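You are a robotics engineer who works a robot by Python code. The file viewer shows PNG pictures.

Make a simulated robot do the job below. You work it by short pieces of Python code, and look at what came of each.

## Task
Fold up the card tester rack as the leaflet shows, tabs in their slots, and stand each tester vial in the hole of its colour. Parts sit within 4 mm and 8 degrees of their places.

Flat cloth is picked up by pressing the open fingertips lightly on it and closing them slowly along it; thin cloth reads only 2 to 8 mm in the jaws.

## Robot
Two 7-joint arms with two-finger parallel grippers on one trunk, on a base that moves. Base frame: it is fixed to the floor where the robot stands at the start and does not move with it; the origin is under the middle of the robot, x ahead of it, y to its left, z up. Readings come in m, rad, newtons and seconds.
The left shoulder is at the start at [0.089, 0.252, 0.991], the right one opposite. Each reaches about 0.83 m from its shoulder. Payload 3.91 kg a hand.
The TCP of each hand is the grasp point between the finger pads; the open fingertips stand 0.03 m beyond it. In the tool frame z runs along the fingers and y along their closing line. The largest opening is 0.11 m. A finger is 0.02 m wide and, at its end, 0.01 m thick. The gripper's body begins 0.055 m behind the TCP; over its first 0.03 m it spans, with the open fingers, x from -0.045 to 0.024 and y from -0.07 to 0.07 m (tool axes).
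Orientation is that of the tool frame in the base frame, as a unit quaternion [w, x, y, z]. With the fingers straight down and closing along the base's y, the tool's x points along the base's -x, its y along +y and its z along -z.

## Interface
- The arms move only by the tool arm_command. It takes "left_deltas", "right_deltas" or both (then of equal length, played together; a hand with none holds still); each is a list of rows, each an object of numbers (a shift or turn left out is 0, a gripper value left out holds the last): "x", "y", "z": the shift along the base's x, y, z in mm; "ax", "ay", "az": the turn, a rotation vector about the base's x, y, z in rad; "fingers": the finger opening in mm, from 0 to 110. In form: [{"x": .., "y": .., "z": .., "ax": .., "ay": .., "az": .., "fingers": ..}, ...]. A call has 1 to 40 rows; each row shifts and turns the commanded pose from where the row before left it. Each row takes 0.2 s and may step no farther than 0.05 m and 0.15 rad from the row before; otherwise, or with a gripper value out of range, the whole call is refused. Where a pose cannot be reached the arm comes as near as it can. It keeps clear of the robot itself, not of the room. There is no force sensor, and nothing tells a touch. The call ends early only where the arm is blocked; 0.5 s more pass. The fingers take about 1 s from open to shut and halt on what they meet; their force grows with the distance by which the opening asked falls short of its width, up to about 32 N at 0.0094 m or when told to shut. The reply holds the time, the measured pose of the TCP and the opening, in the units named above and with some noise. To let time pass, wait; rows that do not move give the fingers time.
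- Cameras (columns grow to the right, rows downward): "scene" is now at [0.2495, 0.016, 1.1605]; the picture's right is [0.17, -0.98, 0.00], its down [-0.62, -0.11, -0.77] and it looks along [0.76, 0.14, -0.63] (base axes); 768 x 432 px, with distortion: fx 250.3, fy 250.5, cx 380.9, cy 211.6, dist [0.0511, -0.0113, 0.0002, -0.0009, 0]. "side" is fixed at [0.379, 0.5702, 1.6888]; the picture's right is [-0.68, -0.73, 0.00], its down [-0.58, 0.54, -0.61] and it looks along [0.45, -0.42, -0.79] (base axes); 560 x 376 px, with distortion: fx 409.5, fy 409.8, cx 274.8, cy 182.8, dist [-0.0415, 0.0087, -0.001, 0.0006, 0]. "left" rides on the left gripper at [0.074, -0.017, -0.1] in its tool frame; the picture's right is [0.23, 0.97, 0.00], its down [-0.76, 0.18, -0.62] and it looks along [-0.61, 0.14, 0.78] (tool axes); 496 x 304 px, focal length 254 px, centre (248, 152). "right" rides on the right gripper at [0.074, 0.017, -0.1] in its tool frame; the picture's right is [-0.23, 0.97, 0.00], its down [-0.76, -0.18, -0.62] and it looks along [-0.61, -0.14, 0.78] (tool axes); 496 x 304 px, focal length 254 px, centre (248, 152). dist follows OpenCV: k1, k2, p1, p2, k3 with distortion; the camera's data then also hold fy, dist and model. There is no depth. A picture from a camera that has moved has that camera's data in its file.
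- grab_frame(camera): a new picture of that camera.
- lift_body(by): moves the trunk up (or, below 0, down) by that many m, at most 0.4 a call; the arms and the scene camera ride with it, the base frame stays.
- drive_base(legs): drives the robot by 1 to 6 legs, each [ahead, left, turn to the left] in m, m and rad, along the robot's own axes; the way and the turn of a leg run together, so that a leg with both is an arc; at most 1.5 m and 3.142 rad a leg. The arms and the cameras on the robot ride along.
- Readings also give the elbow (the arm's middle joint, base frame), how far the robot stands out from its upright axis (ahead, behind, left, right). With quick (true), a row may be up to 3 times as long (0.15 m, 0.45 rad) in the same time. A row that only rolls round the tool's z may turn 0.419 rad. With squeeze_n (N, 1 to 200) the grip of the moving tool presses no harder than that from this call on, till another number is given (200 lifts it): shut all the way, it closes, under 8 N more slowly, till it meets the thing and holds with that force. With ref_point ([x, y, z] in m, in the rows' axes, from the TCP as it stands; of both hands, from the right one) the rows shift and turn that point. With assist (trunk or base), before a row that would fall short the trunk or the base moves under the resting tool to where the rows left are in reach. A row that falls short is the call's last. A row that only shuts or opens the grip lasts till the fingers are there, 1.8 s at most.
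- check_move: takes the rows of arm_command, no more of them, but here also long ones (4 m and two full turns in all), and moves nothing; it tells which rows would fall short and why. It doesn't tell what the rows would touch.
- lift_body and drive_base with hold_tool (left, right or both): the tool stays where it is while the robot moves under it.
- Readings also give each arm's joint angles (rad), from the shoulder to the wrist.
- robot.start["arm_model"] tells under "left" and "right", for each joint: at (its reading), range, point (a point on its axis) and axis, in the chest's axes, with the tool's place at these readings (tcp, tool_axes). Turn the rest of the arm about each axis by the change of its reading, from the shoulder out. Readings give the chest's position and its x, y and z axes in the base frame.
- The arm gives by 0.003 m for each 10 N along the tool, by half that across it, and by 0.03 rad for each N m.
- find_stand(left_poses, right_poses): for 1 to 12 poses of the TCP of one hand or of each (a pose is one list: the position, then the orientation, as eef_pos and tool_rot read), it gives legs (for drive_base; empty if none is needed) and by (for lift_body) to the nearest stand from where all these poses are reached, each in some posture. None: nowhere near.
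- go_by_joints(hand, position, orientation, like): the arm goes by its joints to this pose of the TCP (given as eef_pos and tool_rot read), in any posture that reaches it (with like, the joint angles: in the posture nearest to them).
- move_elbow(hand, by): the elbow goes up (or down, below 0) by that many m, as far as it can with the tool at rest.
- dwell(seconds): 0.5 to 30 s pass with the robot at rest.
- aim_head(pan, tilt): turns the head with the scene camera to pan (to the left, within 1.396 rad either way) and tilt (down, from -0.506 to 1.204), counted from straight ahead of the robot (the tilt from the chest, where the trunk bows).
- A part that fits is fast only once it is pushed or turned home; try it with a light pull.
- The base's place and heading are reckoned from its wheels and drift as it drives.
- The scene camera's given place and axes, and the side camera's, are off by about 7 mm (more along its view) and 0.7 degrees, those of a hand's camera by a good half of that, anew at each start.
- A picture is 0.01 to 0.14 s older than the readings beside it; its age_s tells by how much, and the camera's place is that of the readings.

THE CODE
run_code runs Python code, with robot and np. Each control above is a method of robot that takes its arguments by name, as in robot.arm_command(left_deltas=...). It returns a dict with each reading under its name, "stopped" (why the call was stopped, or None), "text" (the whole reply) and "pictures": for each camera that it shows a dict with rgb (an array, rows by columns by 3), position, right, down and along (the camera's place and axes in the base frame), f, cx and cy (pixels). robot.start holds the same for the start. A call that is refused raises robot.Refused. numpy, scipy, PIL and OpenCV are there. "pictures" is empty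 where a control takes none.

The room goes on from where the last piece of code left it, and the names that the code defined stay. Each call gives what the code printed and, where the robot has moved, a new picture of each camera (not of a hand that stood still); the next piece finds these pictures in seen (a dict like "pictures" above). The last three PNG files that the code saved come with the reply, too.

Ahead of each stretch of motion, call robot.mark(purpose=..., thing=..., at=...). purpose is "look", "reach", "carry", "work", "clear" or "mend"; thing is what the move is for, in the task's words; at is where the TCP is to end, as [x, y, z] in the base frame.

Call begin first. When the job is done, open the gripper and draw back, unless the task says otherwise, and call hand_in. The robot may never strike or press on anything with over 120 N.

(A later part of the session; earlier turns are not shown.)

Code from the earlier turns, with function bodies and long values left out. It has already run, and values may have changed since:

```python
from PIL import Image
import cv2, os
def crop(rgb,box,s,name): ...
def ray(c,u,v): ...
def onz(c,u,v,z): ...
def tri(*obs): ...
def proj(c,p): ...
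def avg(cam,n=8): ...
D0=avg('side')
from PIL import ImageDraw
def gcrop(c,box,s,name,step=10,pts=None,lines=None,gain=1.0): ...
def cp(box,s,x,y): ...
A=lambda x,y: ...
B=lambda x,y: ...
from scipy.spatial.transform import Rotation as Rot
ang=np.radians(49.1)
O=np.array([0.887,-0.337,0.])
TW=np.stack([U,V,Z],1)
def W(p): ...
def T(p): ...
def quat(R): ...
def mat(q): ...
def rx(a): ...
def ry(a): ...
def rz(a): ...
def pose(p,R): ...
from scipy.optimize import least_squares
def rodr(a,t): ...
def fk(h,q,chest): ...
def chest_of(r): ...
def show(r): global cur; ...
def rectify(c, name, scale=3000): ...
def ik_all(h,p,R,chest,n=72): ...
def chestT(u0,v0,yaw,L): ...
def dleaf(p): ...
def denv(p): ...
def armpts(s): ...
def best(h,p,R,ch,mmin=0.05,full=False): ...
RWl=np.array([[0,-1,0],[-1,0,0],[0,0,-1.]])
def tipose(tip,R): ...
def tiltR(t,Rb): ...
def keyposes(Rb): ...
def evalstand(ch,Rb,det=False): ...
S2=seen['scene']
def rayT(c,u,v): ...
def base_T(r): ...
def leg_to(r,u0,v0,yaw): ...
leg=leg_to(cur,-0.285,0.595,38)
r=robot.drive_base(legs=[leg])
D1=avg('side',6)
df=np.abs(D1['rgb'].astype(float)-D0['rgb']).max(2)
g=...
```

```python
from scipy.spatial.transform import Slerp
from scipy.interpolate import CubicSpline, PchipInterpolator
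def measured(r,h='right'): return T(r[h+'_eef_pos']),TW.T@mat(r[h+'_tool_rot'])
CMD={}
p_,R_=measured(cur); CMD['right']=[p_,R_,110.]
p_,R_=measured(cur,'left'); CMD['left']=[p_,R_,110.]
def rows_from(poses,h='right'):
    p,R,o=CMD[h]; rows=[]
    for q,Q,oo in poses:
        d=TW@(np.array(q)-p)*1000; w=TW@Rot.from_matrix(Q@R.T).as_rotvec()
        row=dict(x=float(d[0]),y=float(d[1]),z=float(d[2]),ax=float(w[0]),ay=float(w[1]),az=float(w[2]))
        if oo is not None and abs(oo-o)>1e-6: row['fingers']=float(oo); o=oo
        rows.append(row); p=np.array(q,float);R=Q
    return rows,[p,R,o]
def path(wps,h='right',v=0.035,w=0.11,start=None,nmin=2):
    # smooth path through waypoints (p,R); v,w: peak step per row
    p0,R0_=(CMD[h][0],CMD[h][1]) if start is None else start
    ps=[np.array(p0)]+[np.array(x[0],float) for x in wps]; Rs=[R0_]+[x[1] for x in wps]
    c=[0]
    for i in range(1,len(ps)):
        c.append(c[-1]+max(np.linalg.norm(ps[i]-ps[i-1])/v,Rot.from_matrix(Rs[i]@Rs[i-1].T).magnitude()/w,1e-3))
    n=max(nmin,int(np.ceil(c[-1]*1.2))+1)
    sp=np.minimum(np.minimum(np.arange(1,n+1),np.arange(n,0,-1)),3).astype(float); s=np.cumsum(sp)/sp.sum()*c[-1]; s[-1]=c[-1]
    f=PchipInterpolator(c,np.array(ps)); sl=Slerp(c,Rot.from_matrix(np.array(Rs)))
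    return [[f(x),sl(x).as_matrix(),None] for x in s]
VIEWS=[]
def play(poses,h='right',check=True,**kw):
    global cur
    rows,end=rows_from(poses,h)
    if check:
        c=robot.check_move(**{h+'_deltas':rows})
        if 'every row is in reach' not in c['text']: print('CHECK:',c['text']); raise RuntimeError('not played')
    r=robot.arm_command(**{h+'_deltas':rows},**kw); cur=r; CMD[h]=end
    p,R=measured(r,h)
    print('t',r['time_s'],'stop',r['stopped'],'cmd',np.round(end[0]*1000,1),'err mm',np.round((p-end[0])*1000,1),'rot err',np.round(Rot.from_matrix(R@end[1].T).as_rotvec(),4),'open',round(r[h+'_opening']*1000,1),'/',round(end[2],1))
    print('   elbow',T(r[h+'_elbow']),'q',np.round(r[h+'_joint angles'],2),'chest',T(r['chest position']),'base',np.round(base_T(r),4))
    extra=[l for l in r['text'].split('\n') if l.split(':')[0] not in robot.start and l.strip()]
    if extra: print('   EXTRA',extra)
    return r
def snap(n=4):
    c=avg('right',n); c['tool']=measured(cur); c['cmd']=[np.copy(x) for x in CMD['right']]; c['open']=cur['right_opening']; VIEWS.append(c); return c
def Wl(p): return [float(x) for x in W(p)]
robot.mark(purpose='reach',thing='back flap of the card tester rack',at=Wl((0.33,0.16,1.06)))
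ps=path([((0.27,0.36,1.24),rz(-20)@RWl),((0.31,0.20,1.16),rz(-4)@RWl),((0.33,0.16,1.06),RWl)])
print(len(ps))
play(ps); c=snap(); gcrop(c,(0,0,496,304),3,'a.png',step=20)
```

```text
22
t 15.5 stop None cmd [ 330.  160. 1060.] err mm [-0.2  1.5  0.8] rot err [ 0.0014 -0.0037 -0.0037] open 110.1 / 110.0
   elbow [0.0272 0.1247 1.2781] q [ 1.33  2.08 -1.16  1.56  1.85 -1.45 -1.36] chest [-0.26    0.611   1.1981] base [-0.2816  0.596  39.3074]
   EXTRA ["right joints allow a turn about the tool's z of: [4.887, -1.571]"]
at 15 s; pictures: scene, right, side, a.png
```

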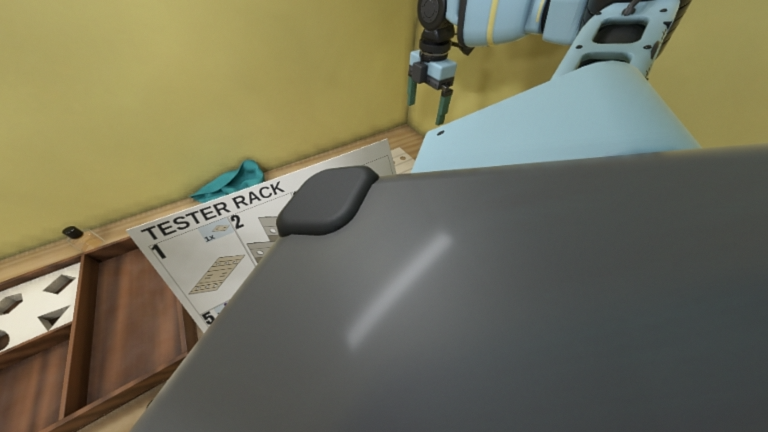

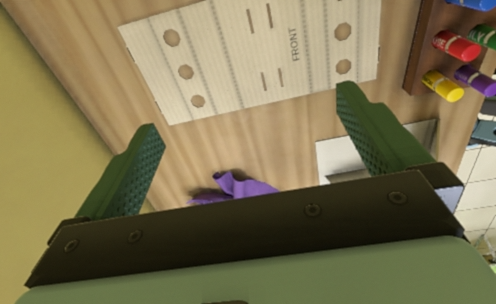

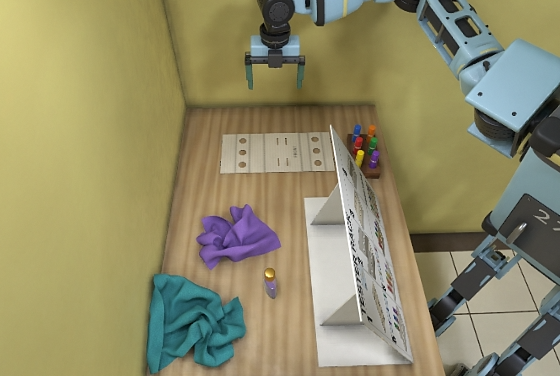

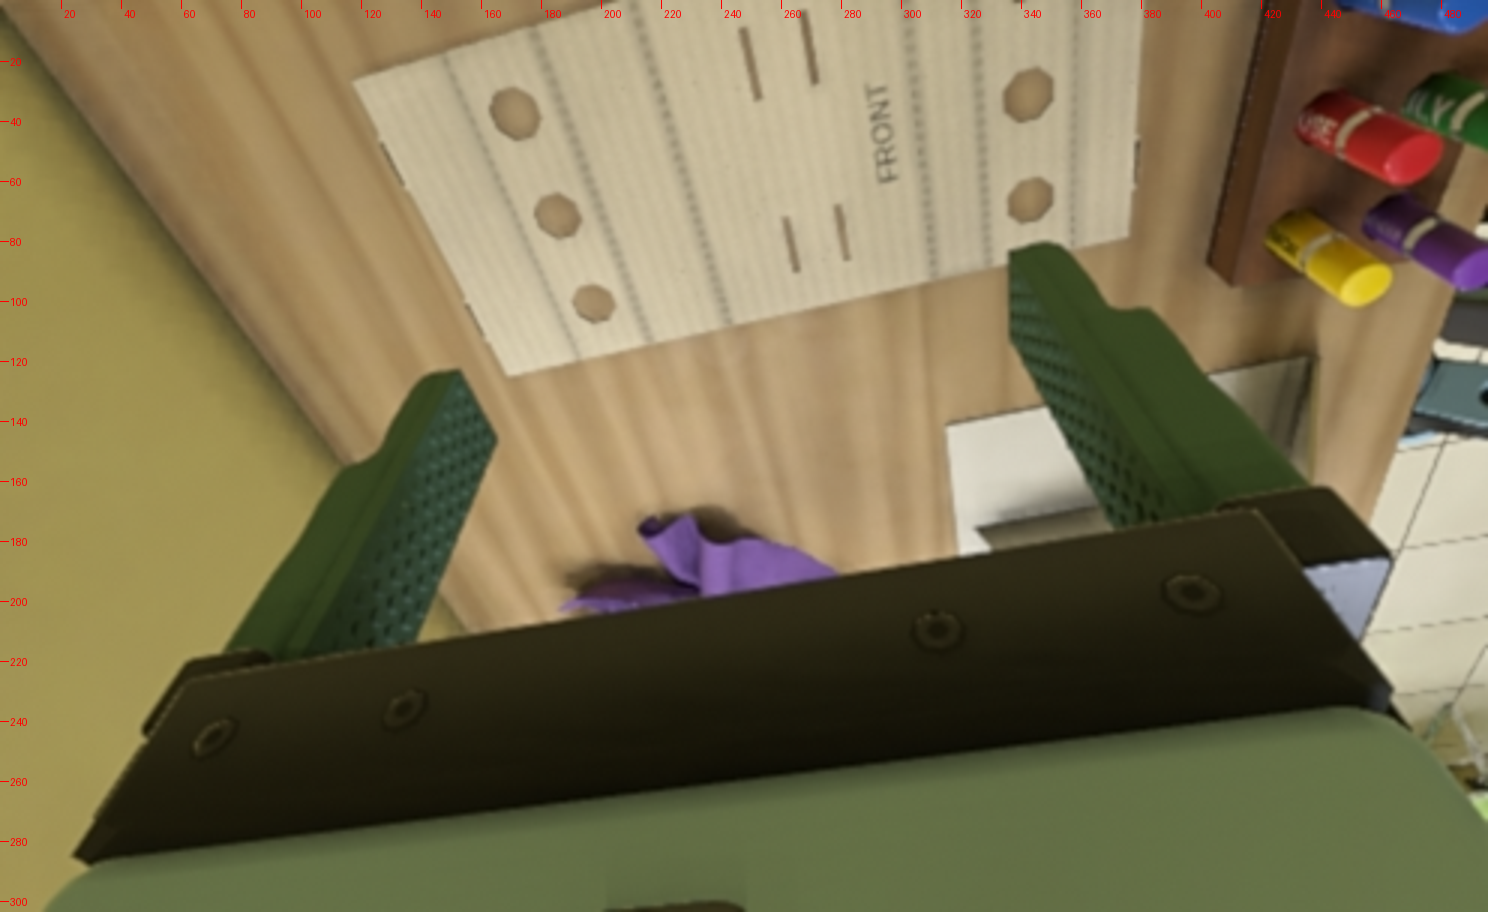

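```python
def projT(c,pT): return proj(c,O+np.atleast_2d(np.array(pT,float))@TW.T)
def ortho(c,z,box,name=None,s=4,grid=10,gain=1.0):
    # box=(u0,u1,v0,v1) in mm; picture: columns along -u, rows along +v
    u0,u1,v0,v1=box
    uu,vv=np.meshgrid(u1-(np.arange(int((u1-u0)*s))+.5)/s,v0+(np.arange(int((v1-v0)*s))+.5)/s)
    pts=np.stack([uu/1000,vv/1000,np.full(uu.shape,z)],-1)
    uv=projT(c,pts.reshape(-1,3)).reshape(*uu.shape,2).astype(np.float32)
    a=cv2.remap(c['rgb'],uv[...,0],uv[...,1],cv2.INTER_CUBIC)
    if name:
        im=Image.fromarray(np.clip(a*gain,0,255).astype(np.uint8));d=ImageDraw.Draw(im)
        for u in range((int(u0)//grid+1)*grid,int(u1),grid):
            x=(u1-u)*s; d.line([(x,0),(x,8)],fill=(255,0,0)); d.text((x+2,8),str(u),fill=(255,0,0))
        for v in range((int(v0)//grid+1)*grid,int(v1),grid):
            y=(v-v0)*s; d.line([(0,y),(8,y)],fill=(255,0,0)); d.text((10,y-5),str(v),fill=(255,0,0))
        im.save(name)
    return a
c=VIEWS[0]
ortho(c,0.817,(130,510,90,300),'a.png',s=4)
# camera in tool frame, and fingertip corners
p,R=c['tool']; print(R.T@(T(c['position'])-p), [R.T@(c[k]@TW) for k in('right','down','along')])
tips=[p+R@np.array([x,y,0.03]) for x in(-.01,.01) for y in(-.055,.055,-.065,.065)]
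gcrop(c,(100,60,400,170),5,'b.png',pts=projT(c,tips))
print(projT(c,tips))
```

```text
[ 0.0742  0.0176 -0.0997] [array([-0.2275,  0.9738, -0.0009]), array([-0.762 , -0.1787, -0.6227]), array([-0.6065, -0.1409,  0.7825])]
[[167.4355 146.3492]
 [343.6495 111.8693]
 [153.0661 149.1609]
 [361.5263 108.3714]
 [153.2783 120.2056]
 [343.6869  79.6314]
 [137.8937 123.4839]
 [363.1858  75.4763]]
at 15 s; pictures: a.png, b.png
```

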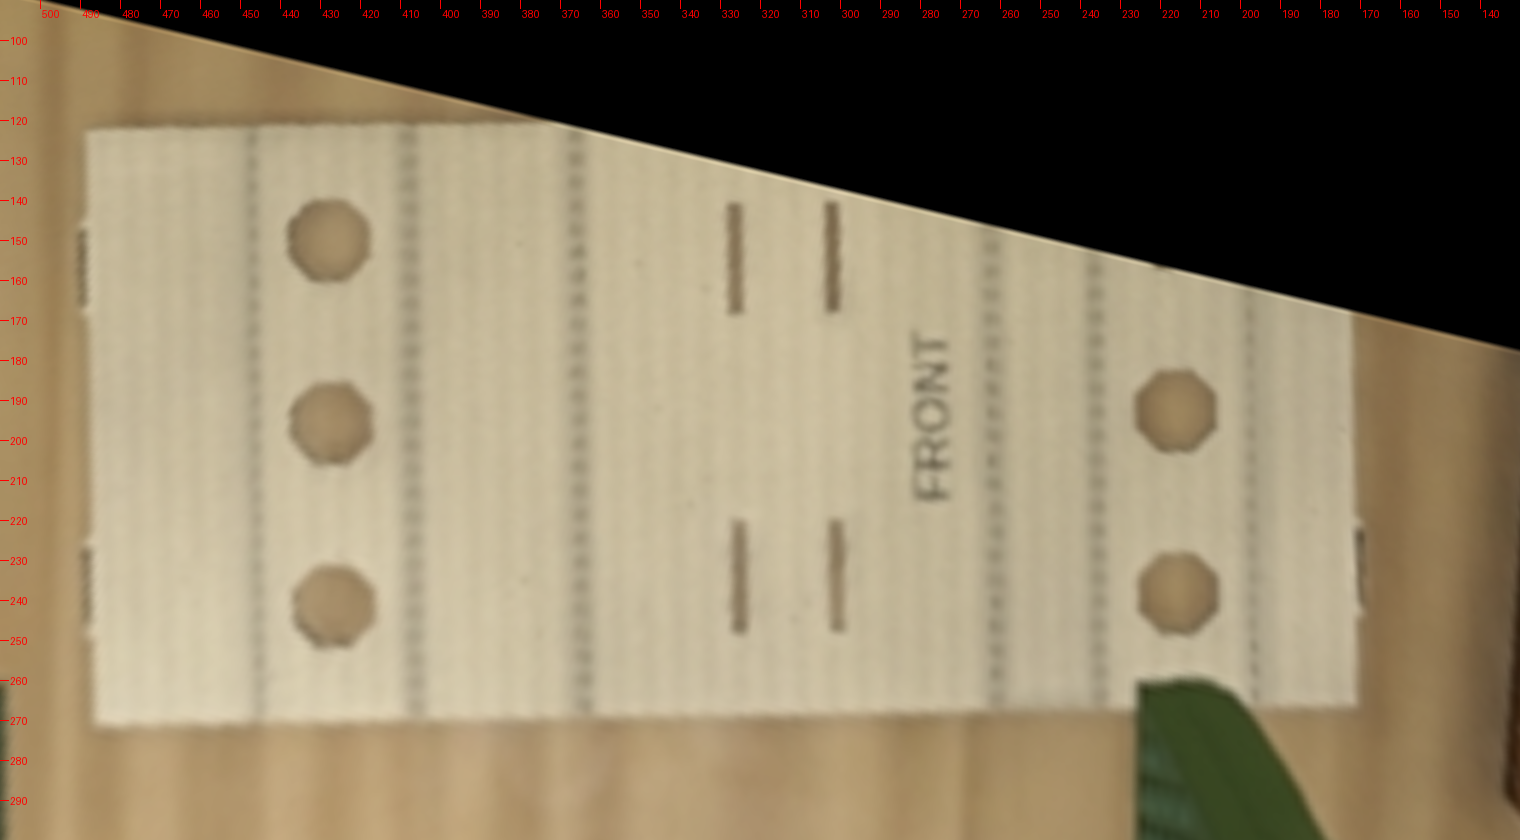

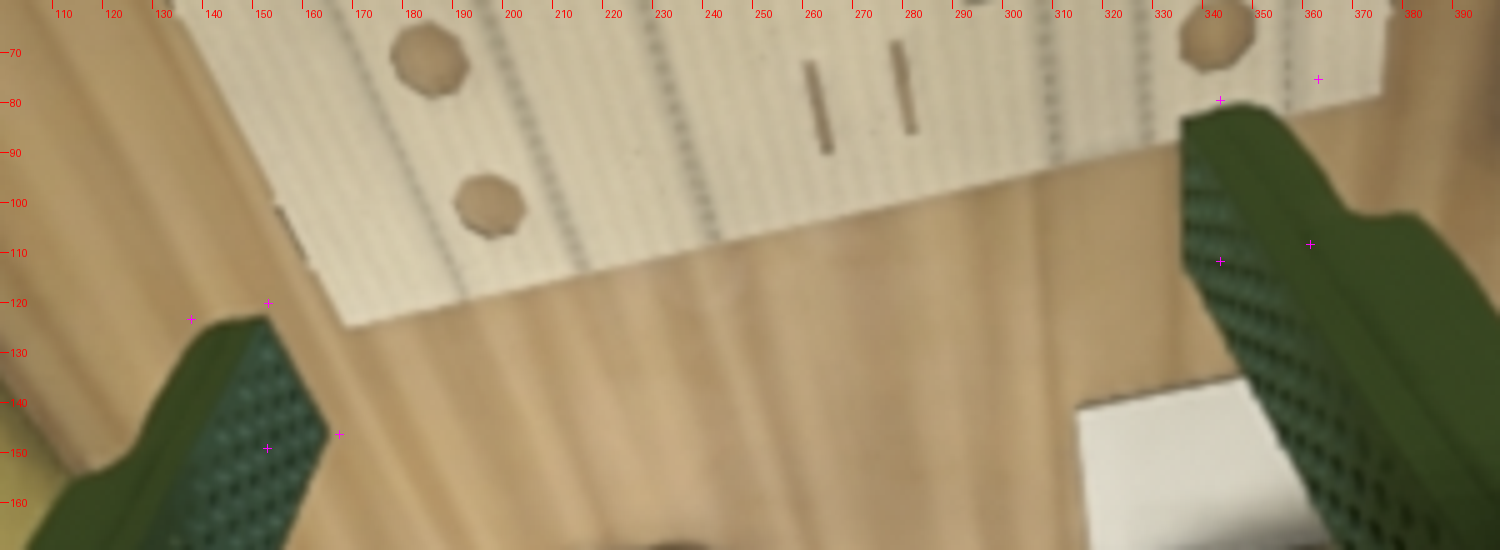

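```python
ps=path([((0.43,0.178,0.93),RWl)],v=0.03)
play(ps); c=snap(); ortho(c,0.817,(280,520,110,290),'a.png',s=6)
```

```text
t 17.5 stop None cmd [430. 178. 930.] err mm [ 0.1  0.1 -0.6] rot err [ 0.0007 -0.0019 -0.0037] open 110.1 / 110.0
   elbow [0.1295 0.1738 1.1988] q [ 1.25  1.65 -1.23  1.1   1.78 -1.29 -1.45] chest [-0.2599  0.611   1.1981] base [-0.2816  0.596  39.3074]
   EXTRA ["right joints allow a turn about the tool's z of: [4.363, -1.396]"]
at 18 s; pictures: scene, right, side, a.png
```

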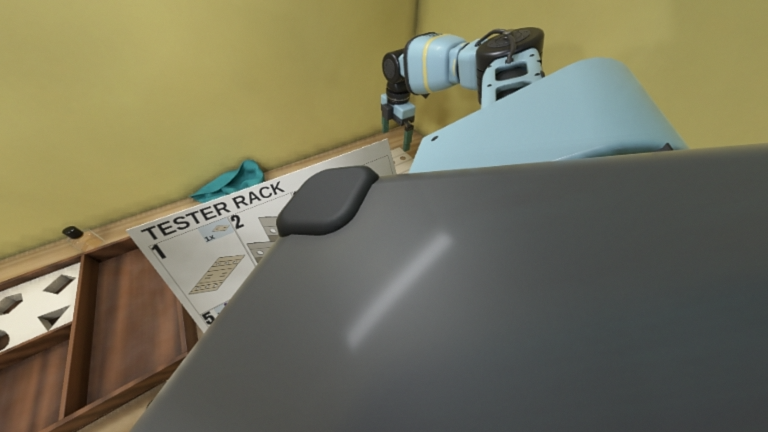

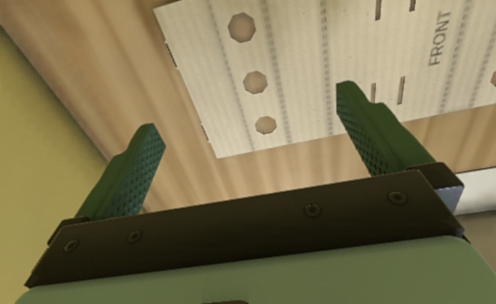

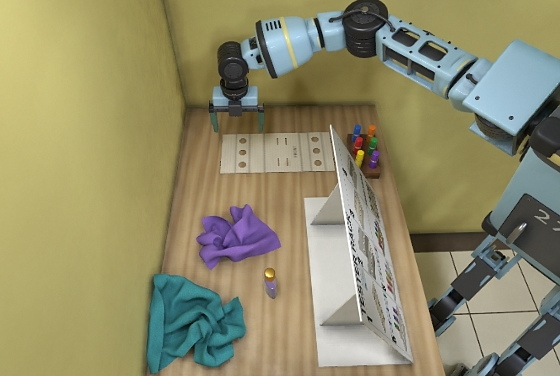

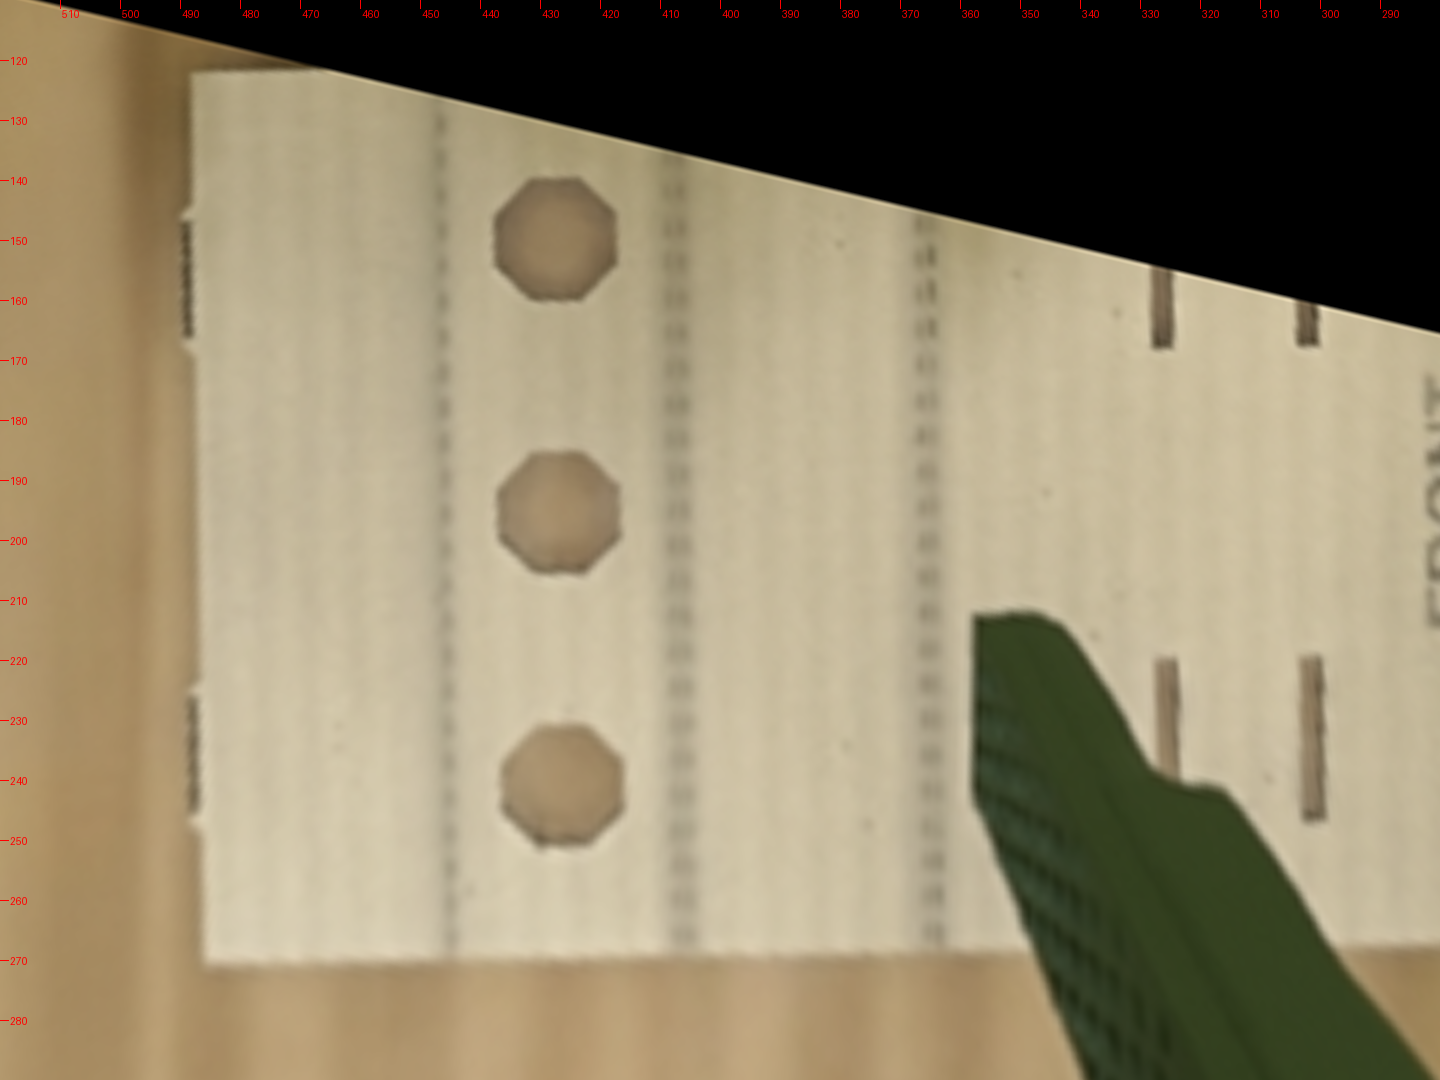

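```python
RB=rz(0.8)@RWl
ps=path([((0.4425,0.194,0.866),RB)],v=0.02)
ps[0][2]=98.
play(ps); c=snap(8); ortho(c,0.817,(350,520,130,270),'a.png',s=8)
def tipcrops(cs,name):
    ims=[]
    for c in cs:
        gcrop(c,(130,105,190,160),12,'t.png',step=5,gain=1.3); a=Image.open('t.png').copy()
        gcrop(c,(315,70,375,125),12,'t.png',step=5,gain=1.3); b=Image.open('t.png').copy()
        ims.append(np.hstack([np.array(a),np.array(b)]))
    os.remove('t.png'); Image.fromarray(np.vstack(ims)).save(name)
tipcrops([VIEWS[1],VIEWS[2]],'b.png')
```

```text
t 19.1 stop None cmd [442.5 194.  866. ] err mm [1.2 0.8 0. ] rot err [ 0.0019  0.0007 -0.0006] open 97.8 / 98.0
   elbow [0.1552 0.1976 1.1642] q [ 1.18  1.52 -1.27  0.98  1.8  -1.18 -1.49] chest [-0.26    0.6109  1.1981] base [-0.2816  0.596  39.3074]
   EXTRA ["right joints allow a turn about the tool's z of: [4.363, -1.396]"]
at 19 s; pictures: scene, right, side, a.png, b.png
```

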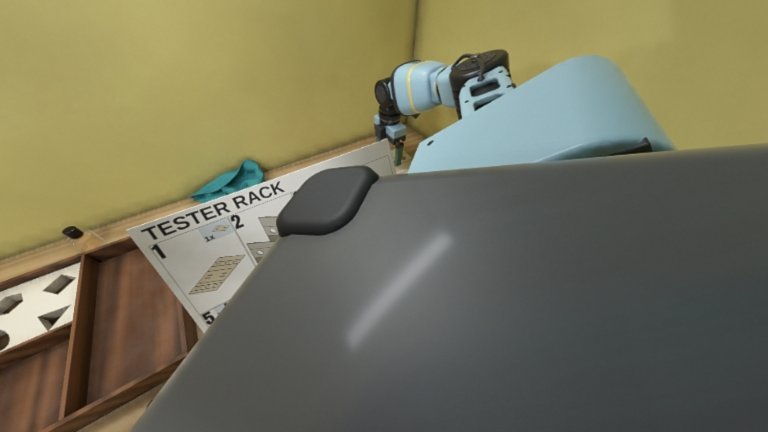

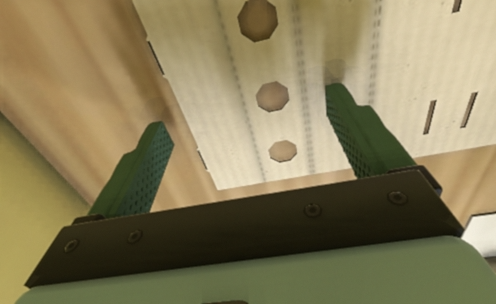

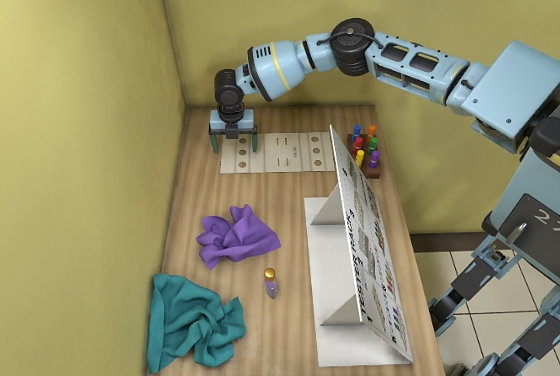

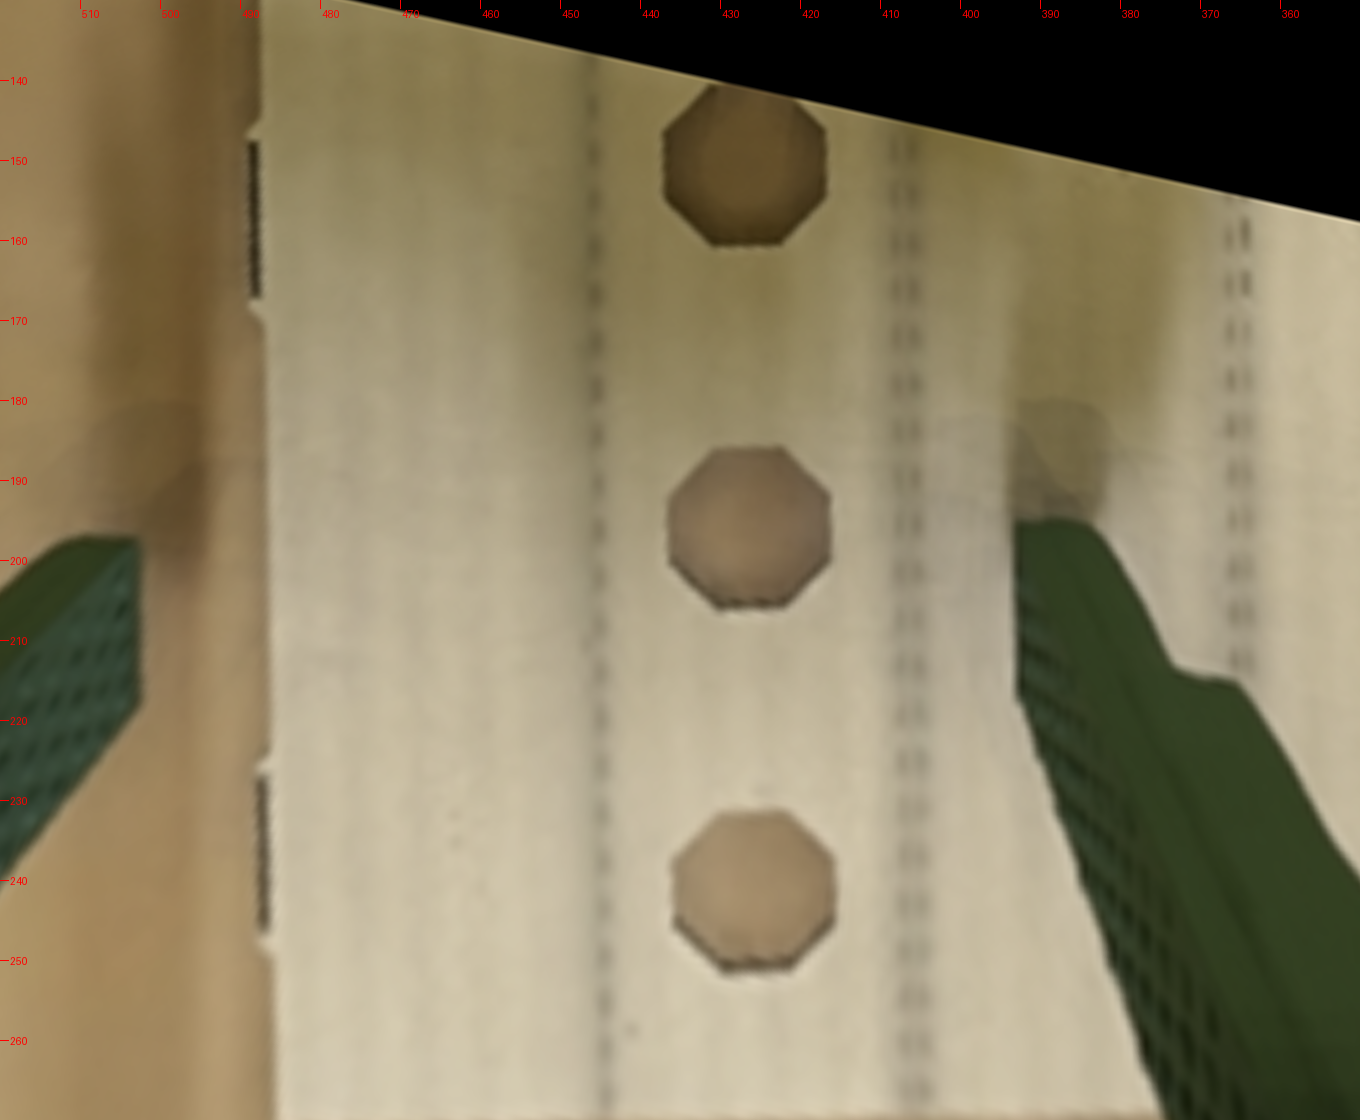

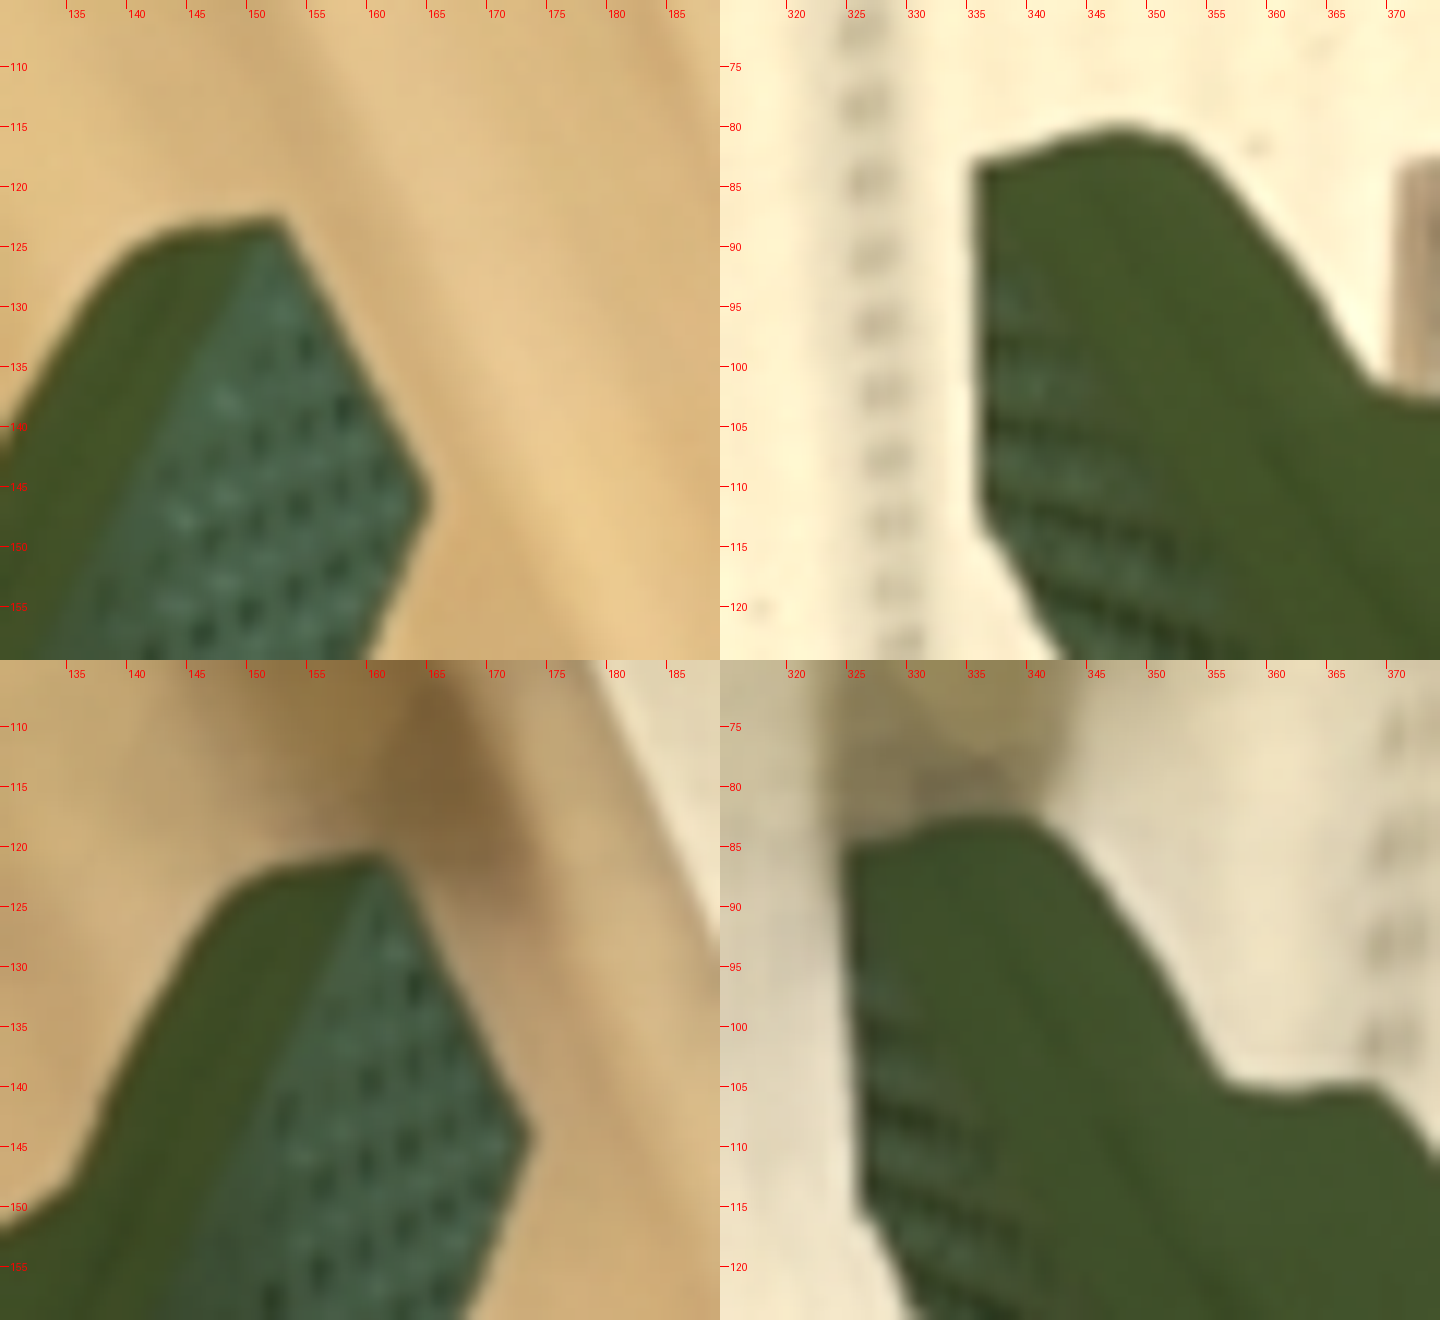

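```python
# nominal camera in the tool frame
cp_=np.array([0.074,0.017,-0.100])
Rcs=[np.stack([c['tool'][1].T@(c[k]@TW) for k in('right','down','along')],1) for c in VIEWS]
CR=Rot.from_matrix(np.array(Rcs)).mean().as_matrix(); print(CR)
F=253.9
def pcam(ptool,dp=np.zeros(3),dr=np.zeros(3)):
    q=(np.atleast_2d(ptool)-(cp_+dp))@(Rot.from_rotvec(dr).as_matrix()@CR)
    return np.stack([248+F*q[:,0]/q[:,2],152+F*q[:,1]/q[:,2]],1)
TIPOBS=[(0.1101,[(153.0,122.4),(165.5,146.0),(335.5,82.8),(335.9,112.0)]),(0.0978,[(161.7,120.5),(174.2,144.3),(324.5,84.9),(326.0,115)])]
def tipres(dp,dr,w,e,off=0.5):
    out=[]
    for o,px in TIPOBS:
        pts=np.array([[w,-o/2-e,.03],[-w,-o/2-e,.03],[w,o/2+e,.03],[-w,o/2+e,.03]])
        out.append((pcam(pts,dp,dr)-off-np.array(px)).ravel())
    return np.concatenate(out)
for off in(0,0.5):
  for free in(0,1):
    s=least_squares(lambda x:np.concatenate([tipres(x[:3],np.zeros(3),x[3],x[4],off),[x[4]*(1 if free else 1e5)]]),[0,0,0,.01,0]); print(off,free,s.x*1000,np.abs(s.fun).max())
# features: holes
def holes(c,z,guess,s=8,r=14):
    out=[]
    for u,v in guess:
        a=ortho(c,z,(u-r,u+r,v-r,v+r),None,s).astype(float)
        if (a.sum(2)==0).any(): out.append(None); continue
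        g=a[...,2]/(a[...,0]+1)*0+a[...,1]
        yy,xx=np.mgrid[:g.shape[0],:g.shape[1]]; cx=cy=r*s-.5
        for it in range(3):
            pts=[]
            for th in np.radians(np.arange(0,360,5)):
                rr=np.arange(7.5,13,0.1)*s; pr=cv2.remap(g.astype(np.float32),(cx+rr*np.cos(th)).astype(np.float32)[None],(cy+rr*np.sin(th)).astype(np.float32)[None],cv2.INTER_LINEAR)[0]
                d=np.convolve(np.gradient(pr),np.ones(5)/5,'same'); k=d.argmax(); pts.append((cx+rr[k]*np.cos(th),cy+rr[k]*np.sin(th)))
            pts=np.array(pts); f=least_squares(lambda x:np.hypot(*(pts-x[:2]).T)-x[2],[cx,cy,10*s],loss='soft_l1'); cx,cy=f.x[:2]
        out.append((u+r-(cx+.5)/s,v-r+(cy+.5)/s,f.x[2]/s))
    return out
G=[(427.6,150),(427,195.7),(426.4,241),(216,192.5),(215.5,238)]
for c in VIEWS: print([None if h is None else np.round(h,2) for h in holes(c,0.817,G)])
```

```text
[[-0.2276 -0.7618 -0.6065]
 [ 0.9737 -0.1779 -0.142 ]
 [ 0.0003 -0.6229  0.7823]]
0 0 [ 2.7081  3.9935 -3.6166  9.4866  0.    ] 0.6567672785955949
0 1 [ 5.2055  4.677  -7.9667  9.7955  1.6984] 0.6169594436526182
0.5 0 [ 3.0249  3.7569 -3.4589  9.5038  0.    ] 0.6791473401617907
0.5 1 [ 5.5328  4.4327 -7.8043  9.8133  1.6985] 0.6393967935587028
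[array([427.72, 150.2 ,  10.59]), array([427.12, 195.87,  10.54]), array([426.55, 241.62,  10.58]), array([215.92, 192.85,  10.51]), array([215.38, 238.47,  10.48])]
[array([427.43, 149.92,  10.45]), array([426.85, 195.49,  10.51]), array([426.18, 241.01,  10.45]), None, None]
[None, array([426.32, 196.1 ,  10.42]), array([425.7 , 241.52,  10.43]), None, None]
at 19 s; pictures: none, as the robot has not moved
```

```python
def match(ca,cb,z,u,v,r=7,m=3,s=8):
    a=ortho(ca,z,(u-r,u+r,v-r,v+r),None,s); b=ortho(cb,z,(u-r-m,u+r+m,v-r-m,v+r+m),None,s)
    if (a.sum(2)==0).any() or (b.sum(2)==0).any(): return None
    f=lambda x:cv2.GaussianBlur(x[...,1].astype(np.float32),(0,0),3)
    res=cv2.matchTemplate(f(b),f(a),cv2.TM_CCOEFF_NORMED); y,x=np.unravel_index(res.argmax(),res.shape)
    if res.max()<0.85 or min(x,y)==0 or max(x,y)==res.shape[0]-1: return None
    dx=0.5*(res[y,x-1]-res[y,x+1])/(res[y,x-1]-2*res[y,x]+res[y,x+1]);dy=0.5*(res[y-1,x]-res[y+1,x])/(res[y-1,x]-2*res[y,x]+res[y+1,x])
    return u-((x+dx)/s-m),v+((y+dy)/s-m)
FE=[(427.4,150,12),(426.9,195.5,12),(426.2,241,12),(486,270,6),(326,167,5),(325.5,220,5),(301.5,220,5),(301,247,5),(325,247,5),(489,146,5),(488.5,168,5),(487.5,225,5),(487.5,247,5),(216,192.8,12),(215.4,238.5,12),(277,207,8),(488,122,4)]
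OBS=[]
for j,(u,v,r_) in enumerate(FE):
    ref=VIEWS[0]
    o=[(0,(u,v))]
    for i in(1,2):
        m=match(ref,VIEWS[i],0.817,u,v,r_)
        if m: o.append((i,m))
    print(j,[(i,np.round(m,1)) for i,m in o])
    if len(o)>1:
        for i,m in o: OBS.append((i,j,projT(VIEWS[i],(m[0]/1000,m[1]/1000,0.817))[0]))
def ba(x,nv=3):
    dp,dr,w,z=x[:3],x[3:6],x[6],x[7]; pv=x[8:8+6*nv].reshape(nv,6); pts=x[8+6*nv:].reshape(-1,2)
    out=[dp/0.004,dr/0.006,tipres(dp,dr,w,0.0)/0.5,(pv[:,:3]/0.0007).ravel(),(pv[:,3:]/0.002).ravel(),((pts-np.array(FE)[:,:2]/1000)/0.05).ravel()]
    for i,j,px in OBS:
        p,R=VIEWS[i]['tool']; p=(p+VIEWS[i]['cmd'][0])/2+pv[i,:3]; R=Rot.from_rotvec(pv[i,3:]).as_matrix()@R
        out.append((pcam(R.T@(np.array([*pts[j],z])-p),dp,dr)[0]-0.5-px)/0.25)
    return np.concatenate(out)
x0=np.concatenate([np.zeros(6),[0.0095,0.82],np.zeros(18),np.array(FE)[:,:2].ravel()/1000])
s=least_squares(ba,x0,x_scale=1e-3); x=s.x; C=np.linalg.inv(s.jac.T@s.jac)
print('dp',x[:3]*1000,'dr',x[3:6],'w',x[6],'z',x[7],'+-',np.sqrt(np.diag(C))[:8],'cost',s.cost)
print(x[8:26].reshape(3,6)); print(np.round(x[26:].reshape(-1,2)*1000,1))
DP,DR,ZC=x[:3].copy(),x[3:6].copy(),x[7]
```

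```text
0 [(0, array([427.4, 150. ])), (1, array([426.8, 149.6]))]
1 [(0, array([426.9, 195.5])), (1, array([426.6, 195. ])), (2, array([426.2, 195.5]))]
2 [(0, array([426.2, 241. ])), (1, array([425.8, 240.3])), (2, array([425.2, 240.9]))]
3 [(0, array([486, 270])), (1, array([485.7, 269.2])), (2, array([485. , 269.8]))]
4 [(0, array([326, 167])), (1, array([326.2, 166.6]))]
5 [(0, array([325.5, 220. ])), (1, array([325.8, 219.7])), (2, array([325.6, 220.1]))]
6 [(0, array([301.5, 220. ])), (1, array([301.7, 219.5])), (2, array([301.7, 220. ]))]
7 [(0, array([301, 247])), (1, array([301.4, 246.1])), (2, array([301.2, 246.2]))]
8 [(0, array([325, 247])), (2, array([325.1, 246.1]))]
9 [(0, array([489, 146])), (1, array([488.6, 145.7])), (2, array([488. , 146.5]))]
10 [(0, array([488.5, 168. ])), (1, array([487.9, 168.1])), (2, array([487.5, 168.7]))]
11 [(0, array([487.5, 225. ])), (1, array([487.1, 224.5])), (2, array([486.5, 225.1]))]
12 [(0, array([487.5, 247. ])), (1, array([487. , 246.3])), (2, array([486.5, 247.5]))]
13 [(0, array([216. , 192.8]))]
14 [(0, array([215.4, 238.5]))]
15 [(0, array([277, 207])), (1, array([277.6, 206.6]))]
16 [(0, array([488, 122]))]
dp [ 2.9688  3.5611 -3.5067] dr [-0.0028  0.0001  0.0024] w 0.009500691445233026 z 0.819556590376703 +- [0.0005 0.0005 0.0004 0.0026 0.0037 0.0024 0.0001 0.0012] cost 9.319400141201234
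[[ 0.     -0.0001 -0.0001 -0.0004 -0.0004  0.    ]
 [-0.0001  0.0005  0.0003  0.001   0.0005  0.0003]
 [ 0.0001 -0.0003 -0.0002 -0.0005  0.     -0.0004]]
[[423.9 146.7]
 [423.8 192.4]
 [422.9 238.2]
 [483.2 267.1]
 [322.5 164. ]
 [322.1 217.7]
 [297.9 217.6]
 [297.4 244.3]
 [321.6 244.2]
 [485.9 142.6]
 [485.4 165. ]
 [484.6 221.9]
 [484.6 244.2]
 [216.  192.8]
 [215.4 238.5]
 [273.4 204.5]
 [488.  122. ]]
at 19 s; pictures: none, as the robot has not moved
```

```python
def calcam(c,tool=None):
    p,R=c['tool'] if tool is None else tool
    d=dict(c); d['position']=W(p+R@(cp_+DP)); A_=TW@R@Rot.from_rotvec(DR).as_matrix()@CR
    d['right'],d['down'],d['along']=A_[:,0],A_[:,1],A_[:,2]; d['cx']=247.5; d['cy']=151.5; return d
def relmotion(c1,c2,z,mask_u=None):
    # true tool shift between two views, from the static card/table texture
    k1=calcam(c1); 
    g1=cv2.cvtColor(c1['rgb'],cv2.COLOR_RGB2GRAY);g2=cv2.cvtColor(c2['rgb'],cv2.COLOR_RGB2GRAY)
    m=np.zeros(g1.shape,np.uint8); m[8:165,185:315]=255; m[8:70,120:490]=255; m[8:140,415:490]=255
    p1=cv2.goodFeaturesToTrack(g1,80,0.02,6,mask=m); p2,st_,_=cv2.calcOpticalFlowPyrLK(g1,g2,p1,None,winSize=(13,13),maxLevel=2)
    p1=p1[st_[:,0]==1,0];p2=p2[st_[:,0]==1,0]
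    X=np.array([T(onz(k1,u,v,z)) for u,v in p1]); p,R=c1['tool']
    f=lambda x:(pcam((X-(p+x[:3]))@(Rot.from_rotvec(x[3:]).as_matrix()@R),DP,DR)-0.5-p2).ravel()
    s=least_squares(f,np.zeros(6),x_scale=1e-3,loss='soft_l1',f_scale=0.15); return s.x[:3]*1000,s.x[3:],len(X),np.median(np.abs(s.fun))
robot.mark(purpose='reach',thing='back flap of the card tester rack',at=Wl((0.4405,0.1925,0.847)))
Rt=tiltR(-1.2,RB)
play(path([((0.4405,0.1925,0.8512),Rt)],v=0.008)); ca=snap()
play([[np.array((0.4405,0.1925,0.8492)),Rt,None]]); cb=snap(); print(relmotion(ca,cb,ZC))
play([[np.array((0.4405,0.1925,0.8472)),Rt,None]]); cc=snap(); print(relmotion(cb,cc,ZC))
gcrop(cc,(100,40,400,190),5,'a.png')
```

```text
t 20.2 stop None cmd [440.5 192.5 851.2] err mm [ 0.1  1.8 -0.3] rot err [ 0.0055 -0.0017 -0.0006] open 97.8 / 98.0
   elbow [0.1612 0.1989 1.1586] q [ 1.16  1.48 -1.28  0.93  1.82 -1.18 -1.52] chest [-0.26    0.6109  1.1981] base [-0.2816  0.596  39.3074]
   EXTRA ["right joints allow a turn about the tool's z of: [4.538, -1.396]"]
t 20.6 stop None cmd [440.5 192.5 849.2] err mm [0.1 1.7 1.7] rot err [ 0.0025 -0.005  -0.0006] open 97.8 / 98.0
   elbow [0.1585 0.2013 1.1581] q [ 1.16  1.48 -1.28  0.93  1.82 -1.18 -1.52] chest [-0.2596  0.6118  1.1968] base [-0.2816  0.596  39.3074]
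   EXTRA ["right joints allow a turn about the tool's z of: [4.538, -1.396]"]
(array([ 0.0222, -0.0465, -0.1159]), array([-0.0005, -0.0007, -0.0005]), 37, np.float64(0.07263321536589018))
t 21.1 stop None cmd [440.5 192.5 847.2] err mm [0.1 1.8 3.6] rot err [ 0.0025 -0.005  -0.0006] open 97.8 / 98.0
   elbow [0.1587 0.2039 1.1568] q [ 1.16  1.48 -1.27  0.92  1.82 -1.18 -1.52] chest [-0.2599  0.6121  1.1969] base [-0.2816  0.596  39.3074]
   EXTRA ["right joints allow a turn about the tool's z of: [4.538, -1.396]"]
(array([ 0.0751,  0.0089, -0.2857]), array([0.0011, 0.0007, 0.0003]), 37, np.float64(0.17013386904747563))
at 21 s; pictures: scene, right, side, a.png
```

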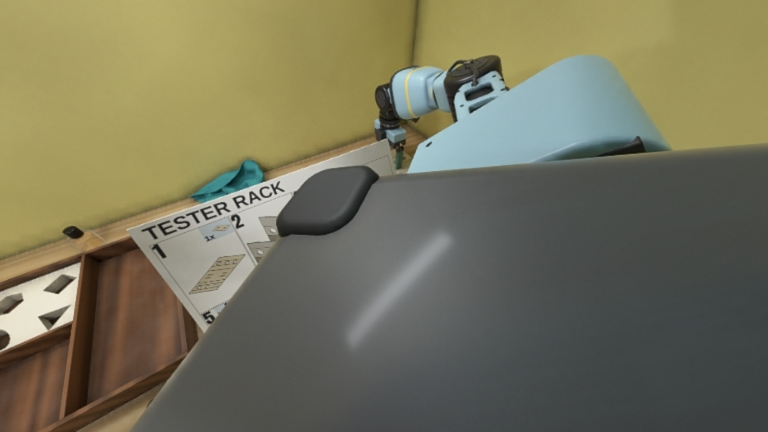

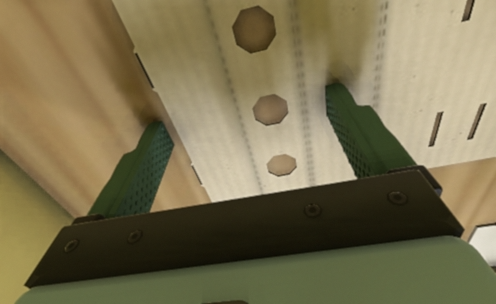

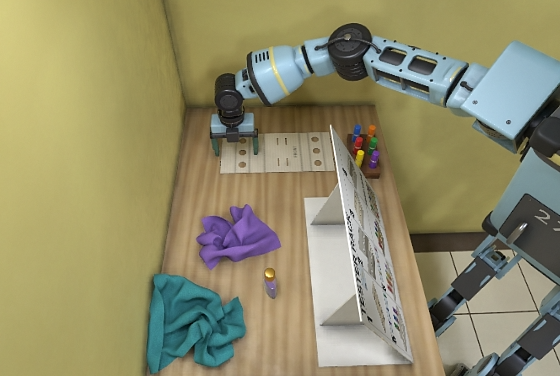

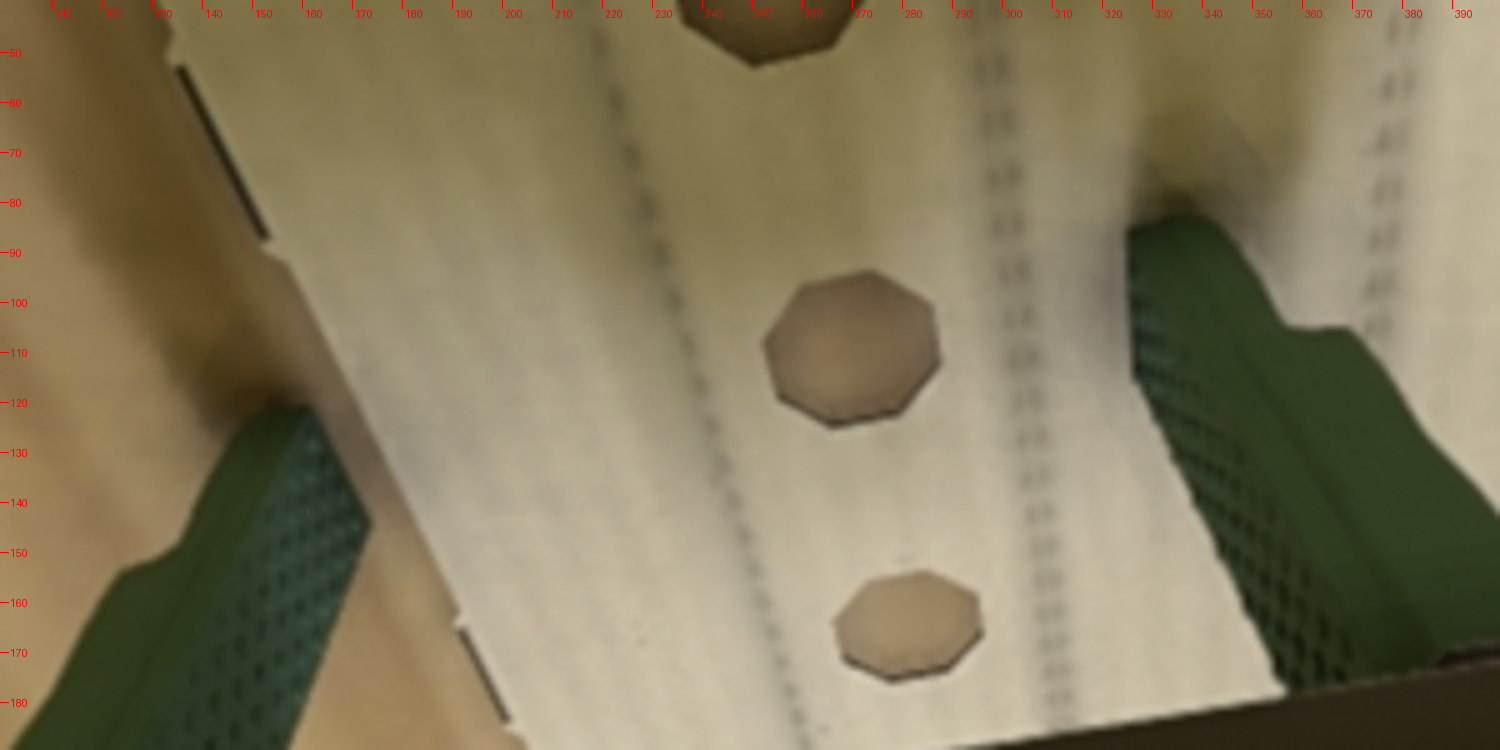

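```python
def pnp_card(c,ref,z,feats):
    k0=calcam(ref); k=calcam(c); X=[];px=[]
    for u,v,r_ in feats:
        m=match(k0,k,z,u,v,r_,m=5)
        if m: X.append((u/1000,v/1000,z)); px.append(projT(k,(m[0]/1000,m[1]/1000,z))[0])
    X=np.array(X);px=np.array(px);p,R=c['tool']
    f=lambda x:np.concatenate([(pcam((X-(p+x[:3]))@(Rot.from_rotvec(x[3:]).as_matrix()@R),DP,DR)-0.5-px).ravel()/0.2,x[3:]/0.01])
    s=least_squares(f,np.zeros(6),x_scale=1e-3,loss='soft_l1'); print('n',len(X),'res',np.median(np.abs(s.fun))*0.2)
    return p+s.x[:3],Rot.from_rotvec(s.x[3:]).as_matrix()@R
FE2=[(423.6,192.4,12),(422.9,238.2,12),(322.1,217.7,5),(297.9,217.6,5),(297.4,244.3,5),(321.6,244.2,5),(485.9,142.6,5),(485.4,165,5),(484.6,221.9,5),(484.6,244.2,5),(424,155,6),(322.5,164,4)]
print(VIEWS[2]['tool'][0])
for c in(ca,cc):
    p,R=pnp_card(c,VIEWS[2],ZC,FE2); print(p,Rot.from_matrix(R@RB.T).as_rotvec())
    for y in(.0489,-.0489): print('  tip',(p+R@np.array([0,y,.03]))*1000)
k=calcam(cc,(p,R)); ortho(k,ZC,(400,510,160,260),'a.png',s=13,grid=5)
ortho(k,ZC,(285,335,205,255),'b.png',s=20,grid=5)
print(T(k['position']))
```

```text
[0.4437 0.1948 0.866 ]
n 10 res 0.05011073316896386
[0.4417 0.1936 0.8517] [0.0063 0.0198 0.0006]
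  tip [392.2547 193.0637 822.67  ]
  tip [490.0253 194.4932 820.7439]
n 10 res 0.05445262996619249
[0.4417 0.1935 0.8515] [ 0.0062  0.0182 -0.0008]
  tip [392.2861 193.0596 822.4384]
  tip [490.0616 194.3502 820.6689]
[0.4241 0.1156 0.9549]
at 21 s; pictures: a.png, b.png
```

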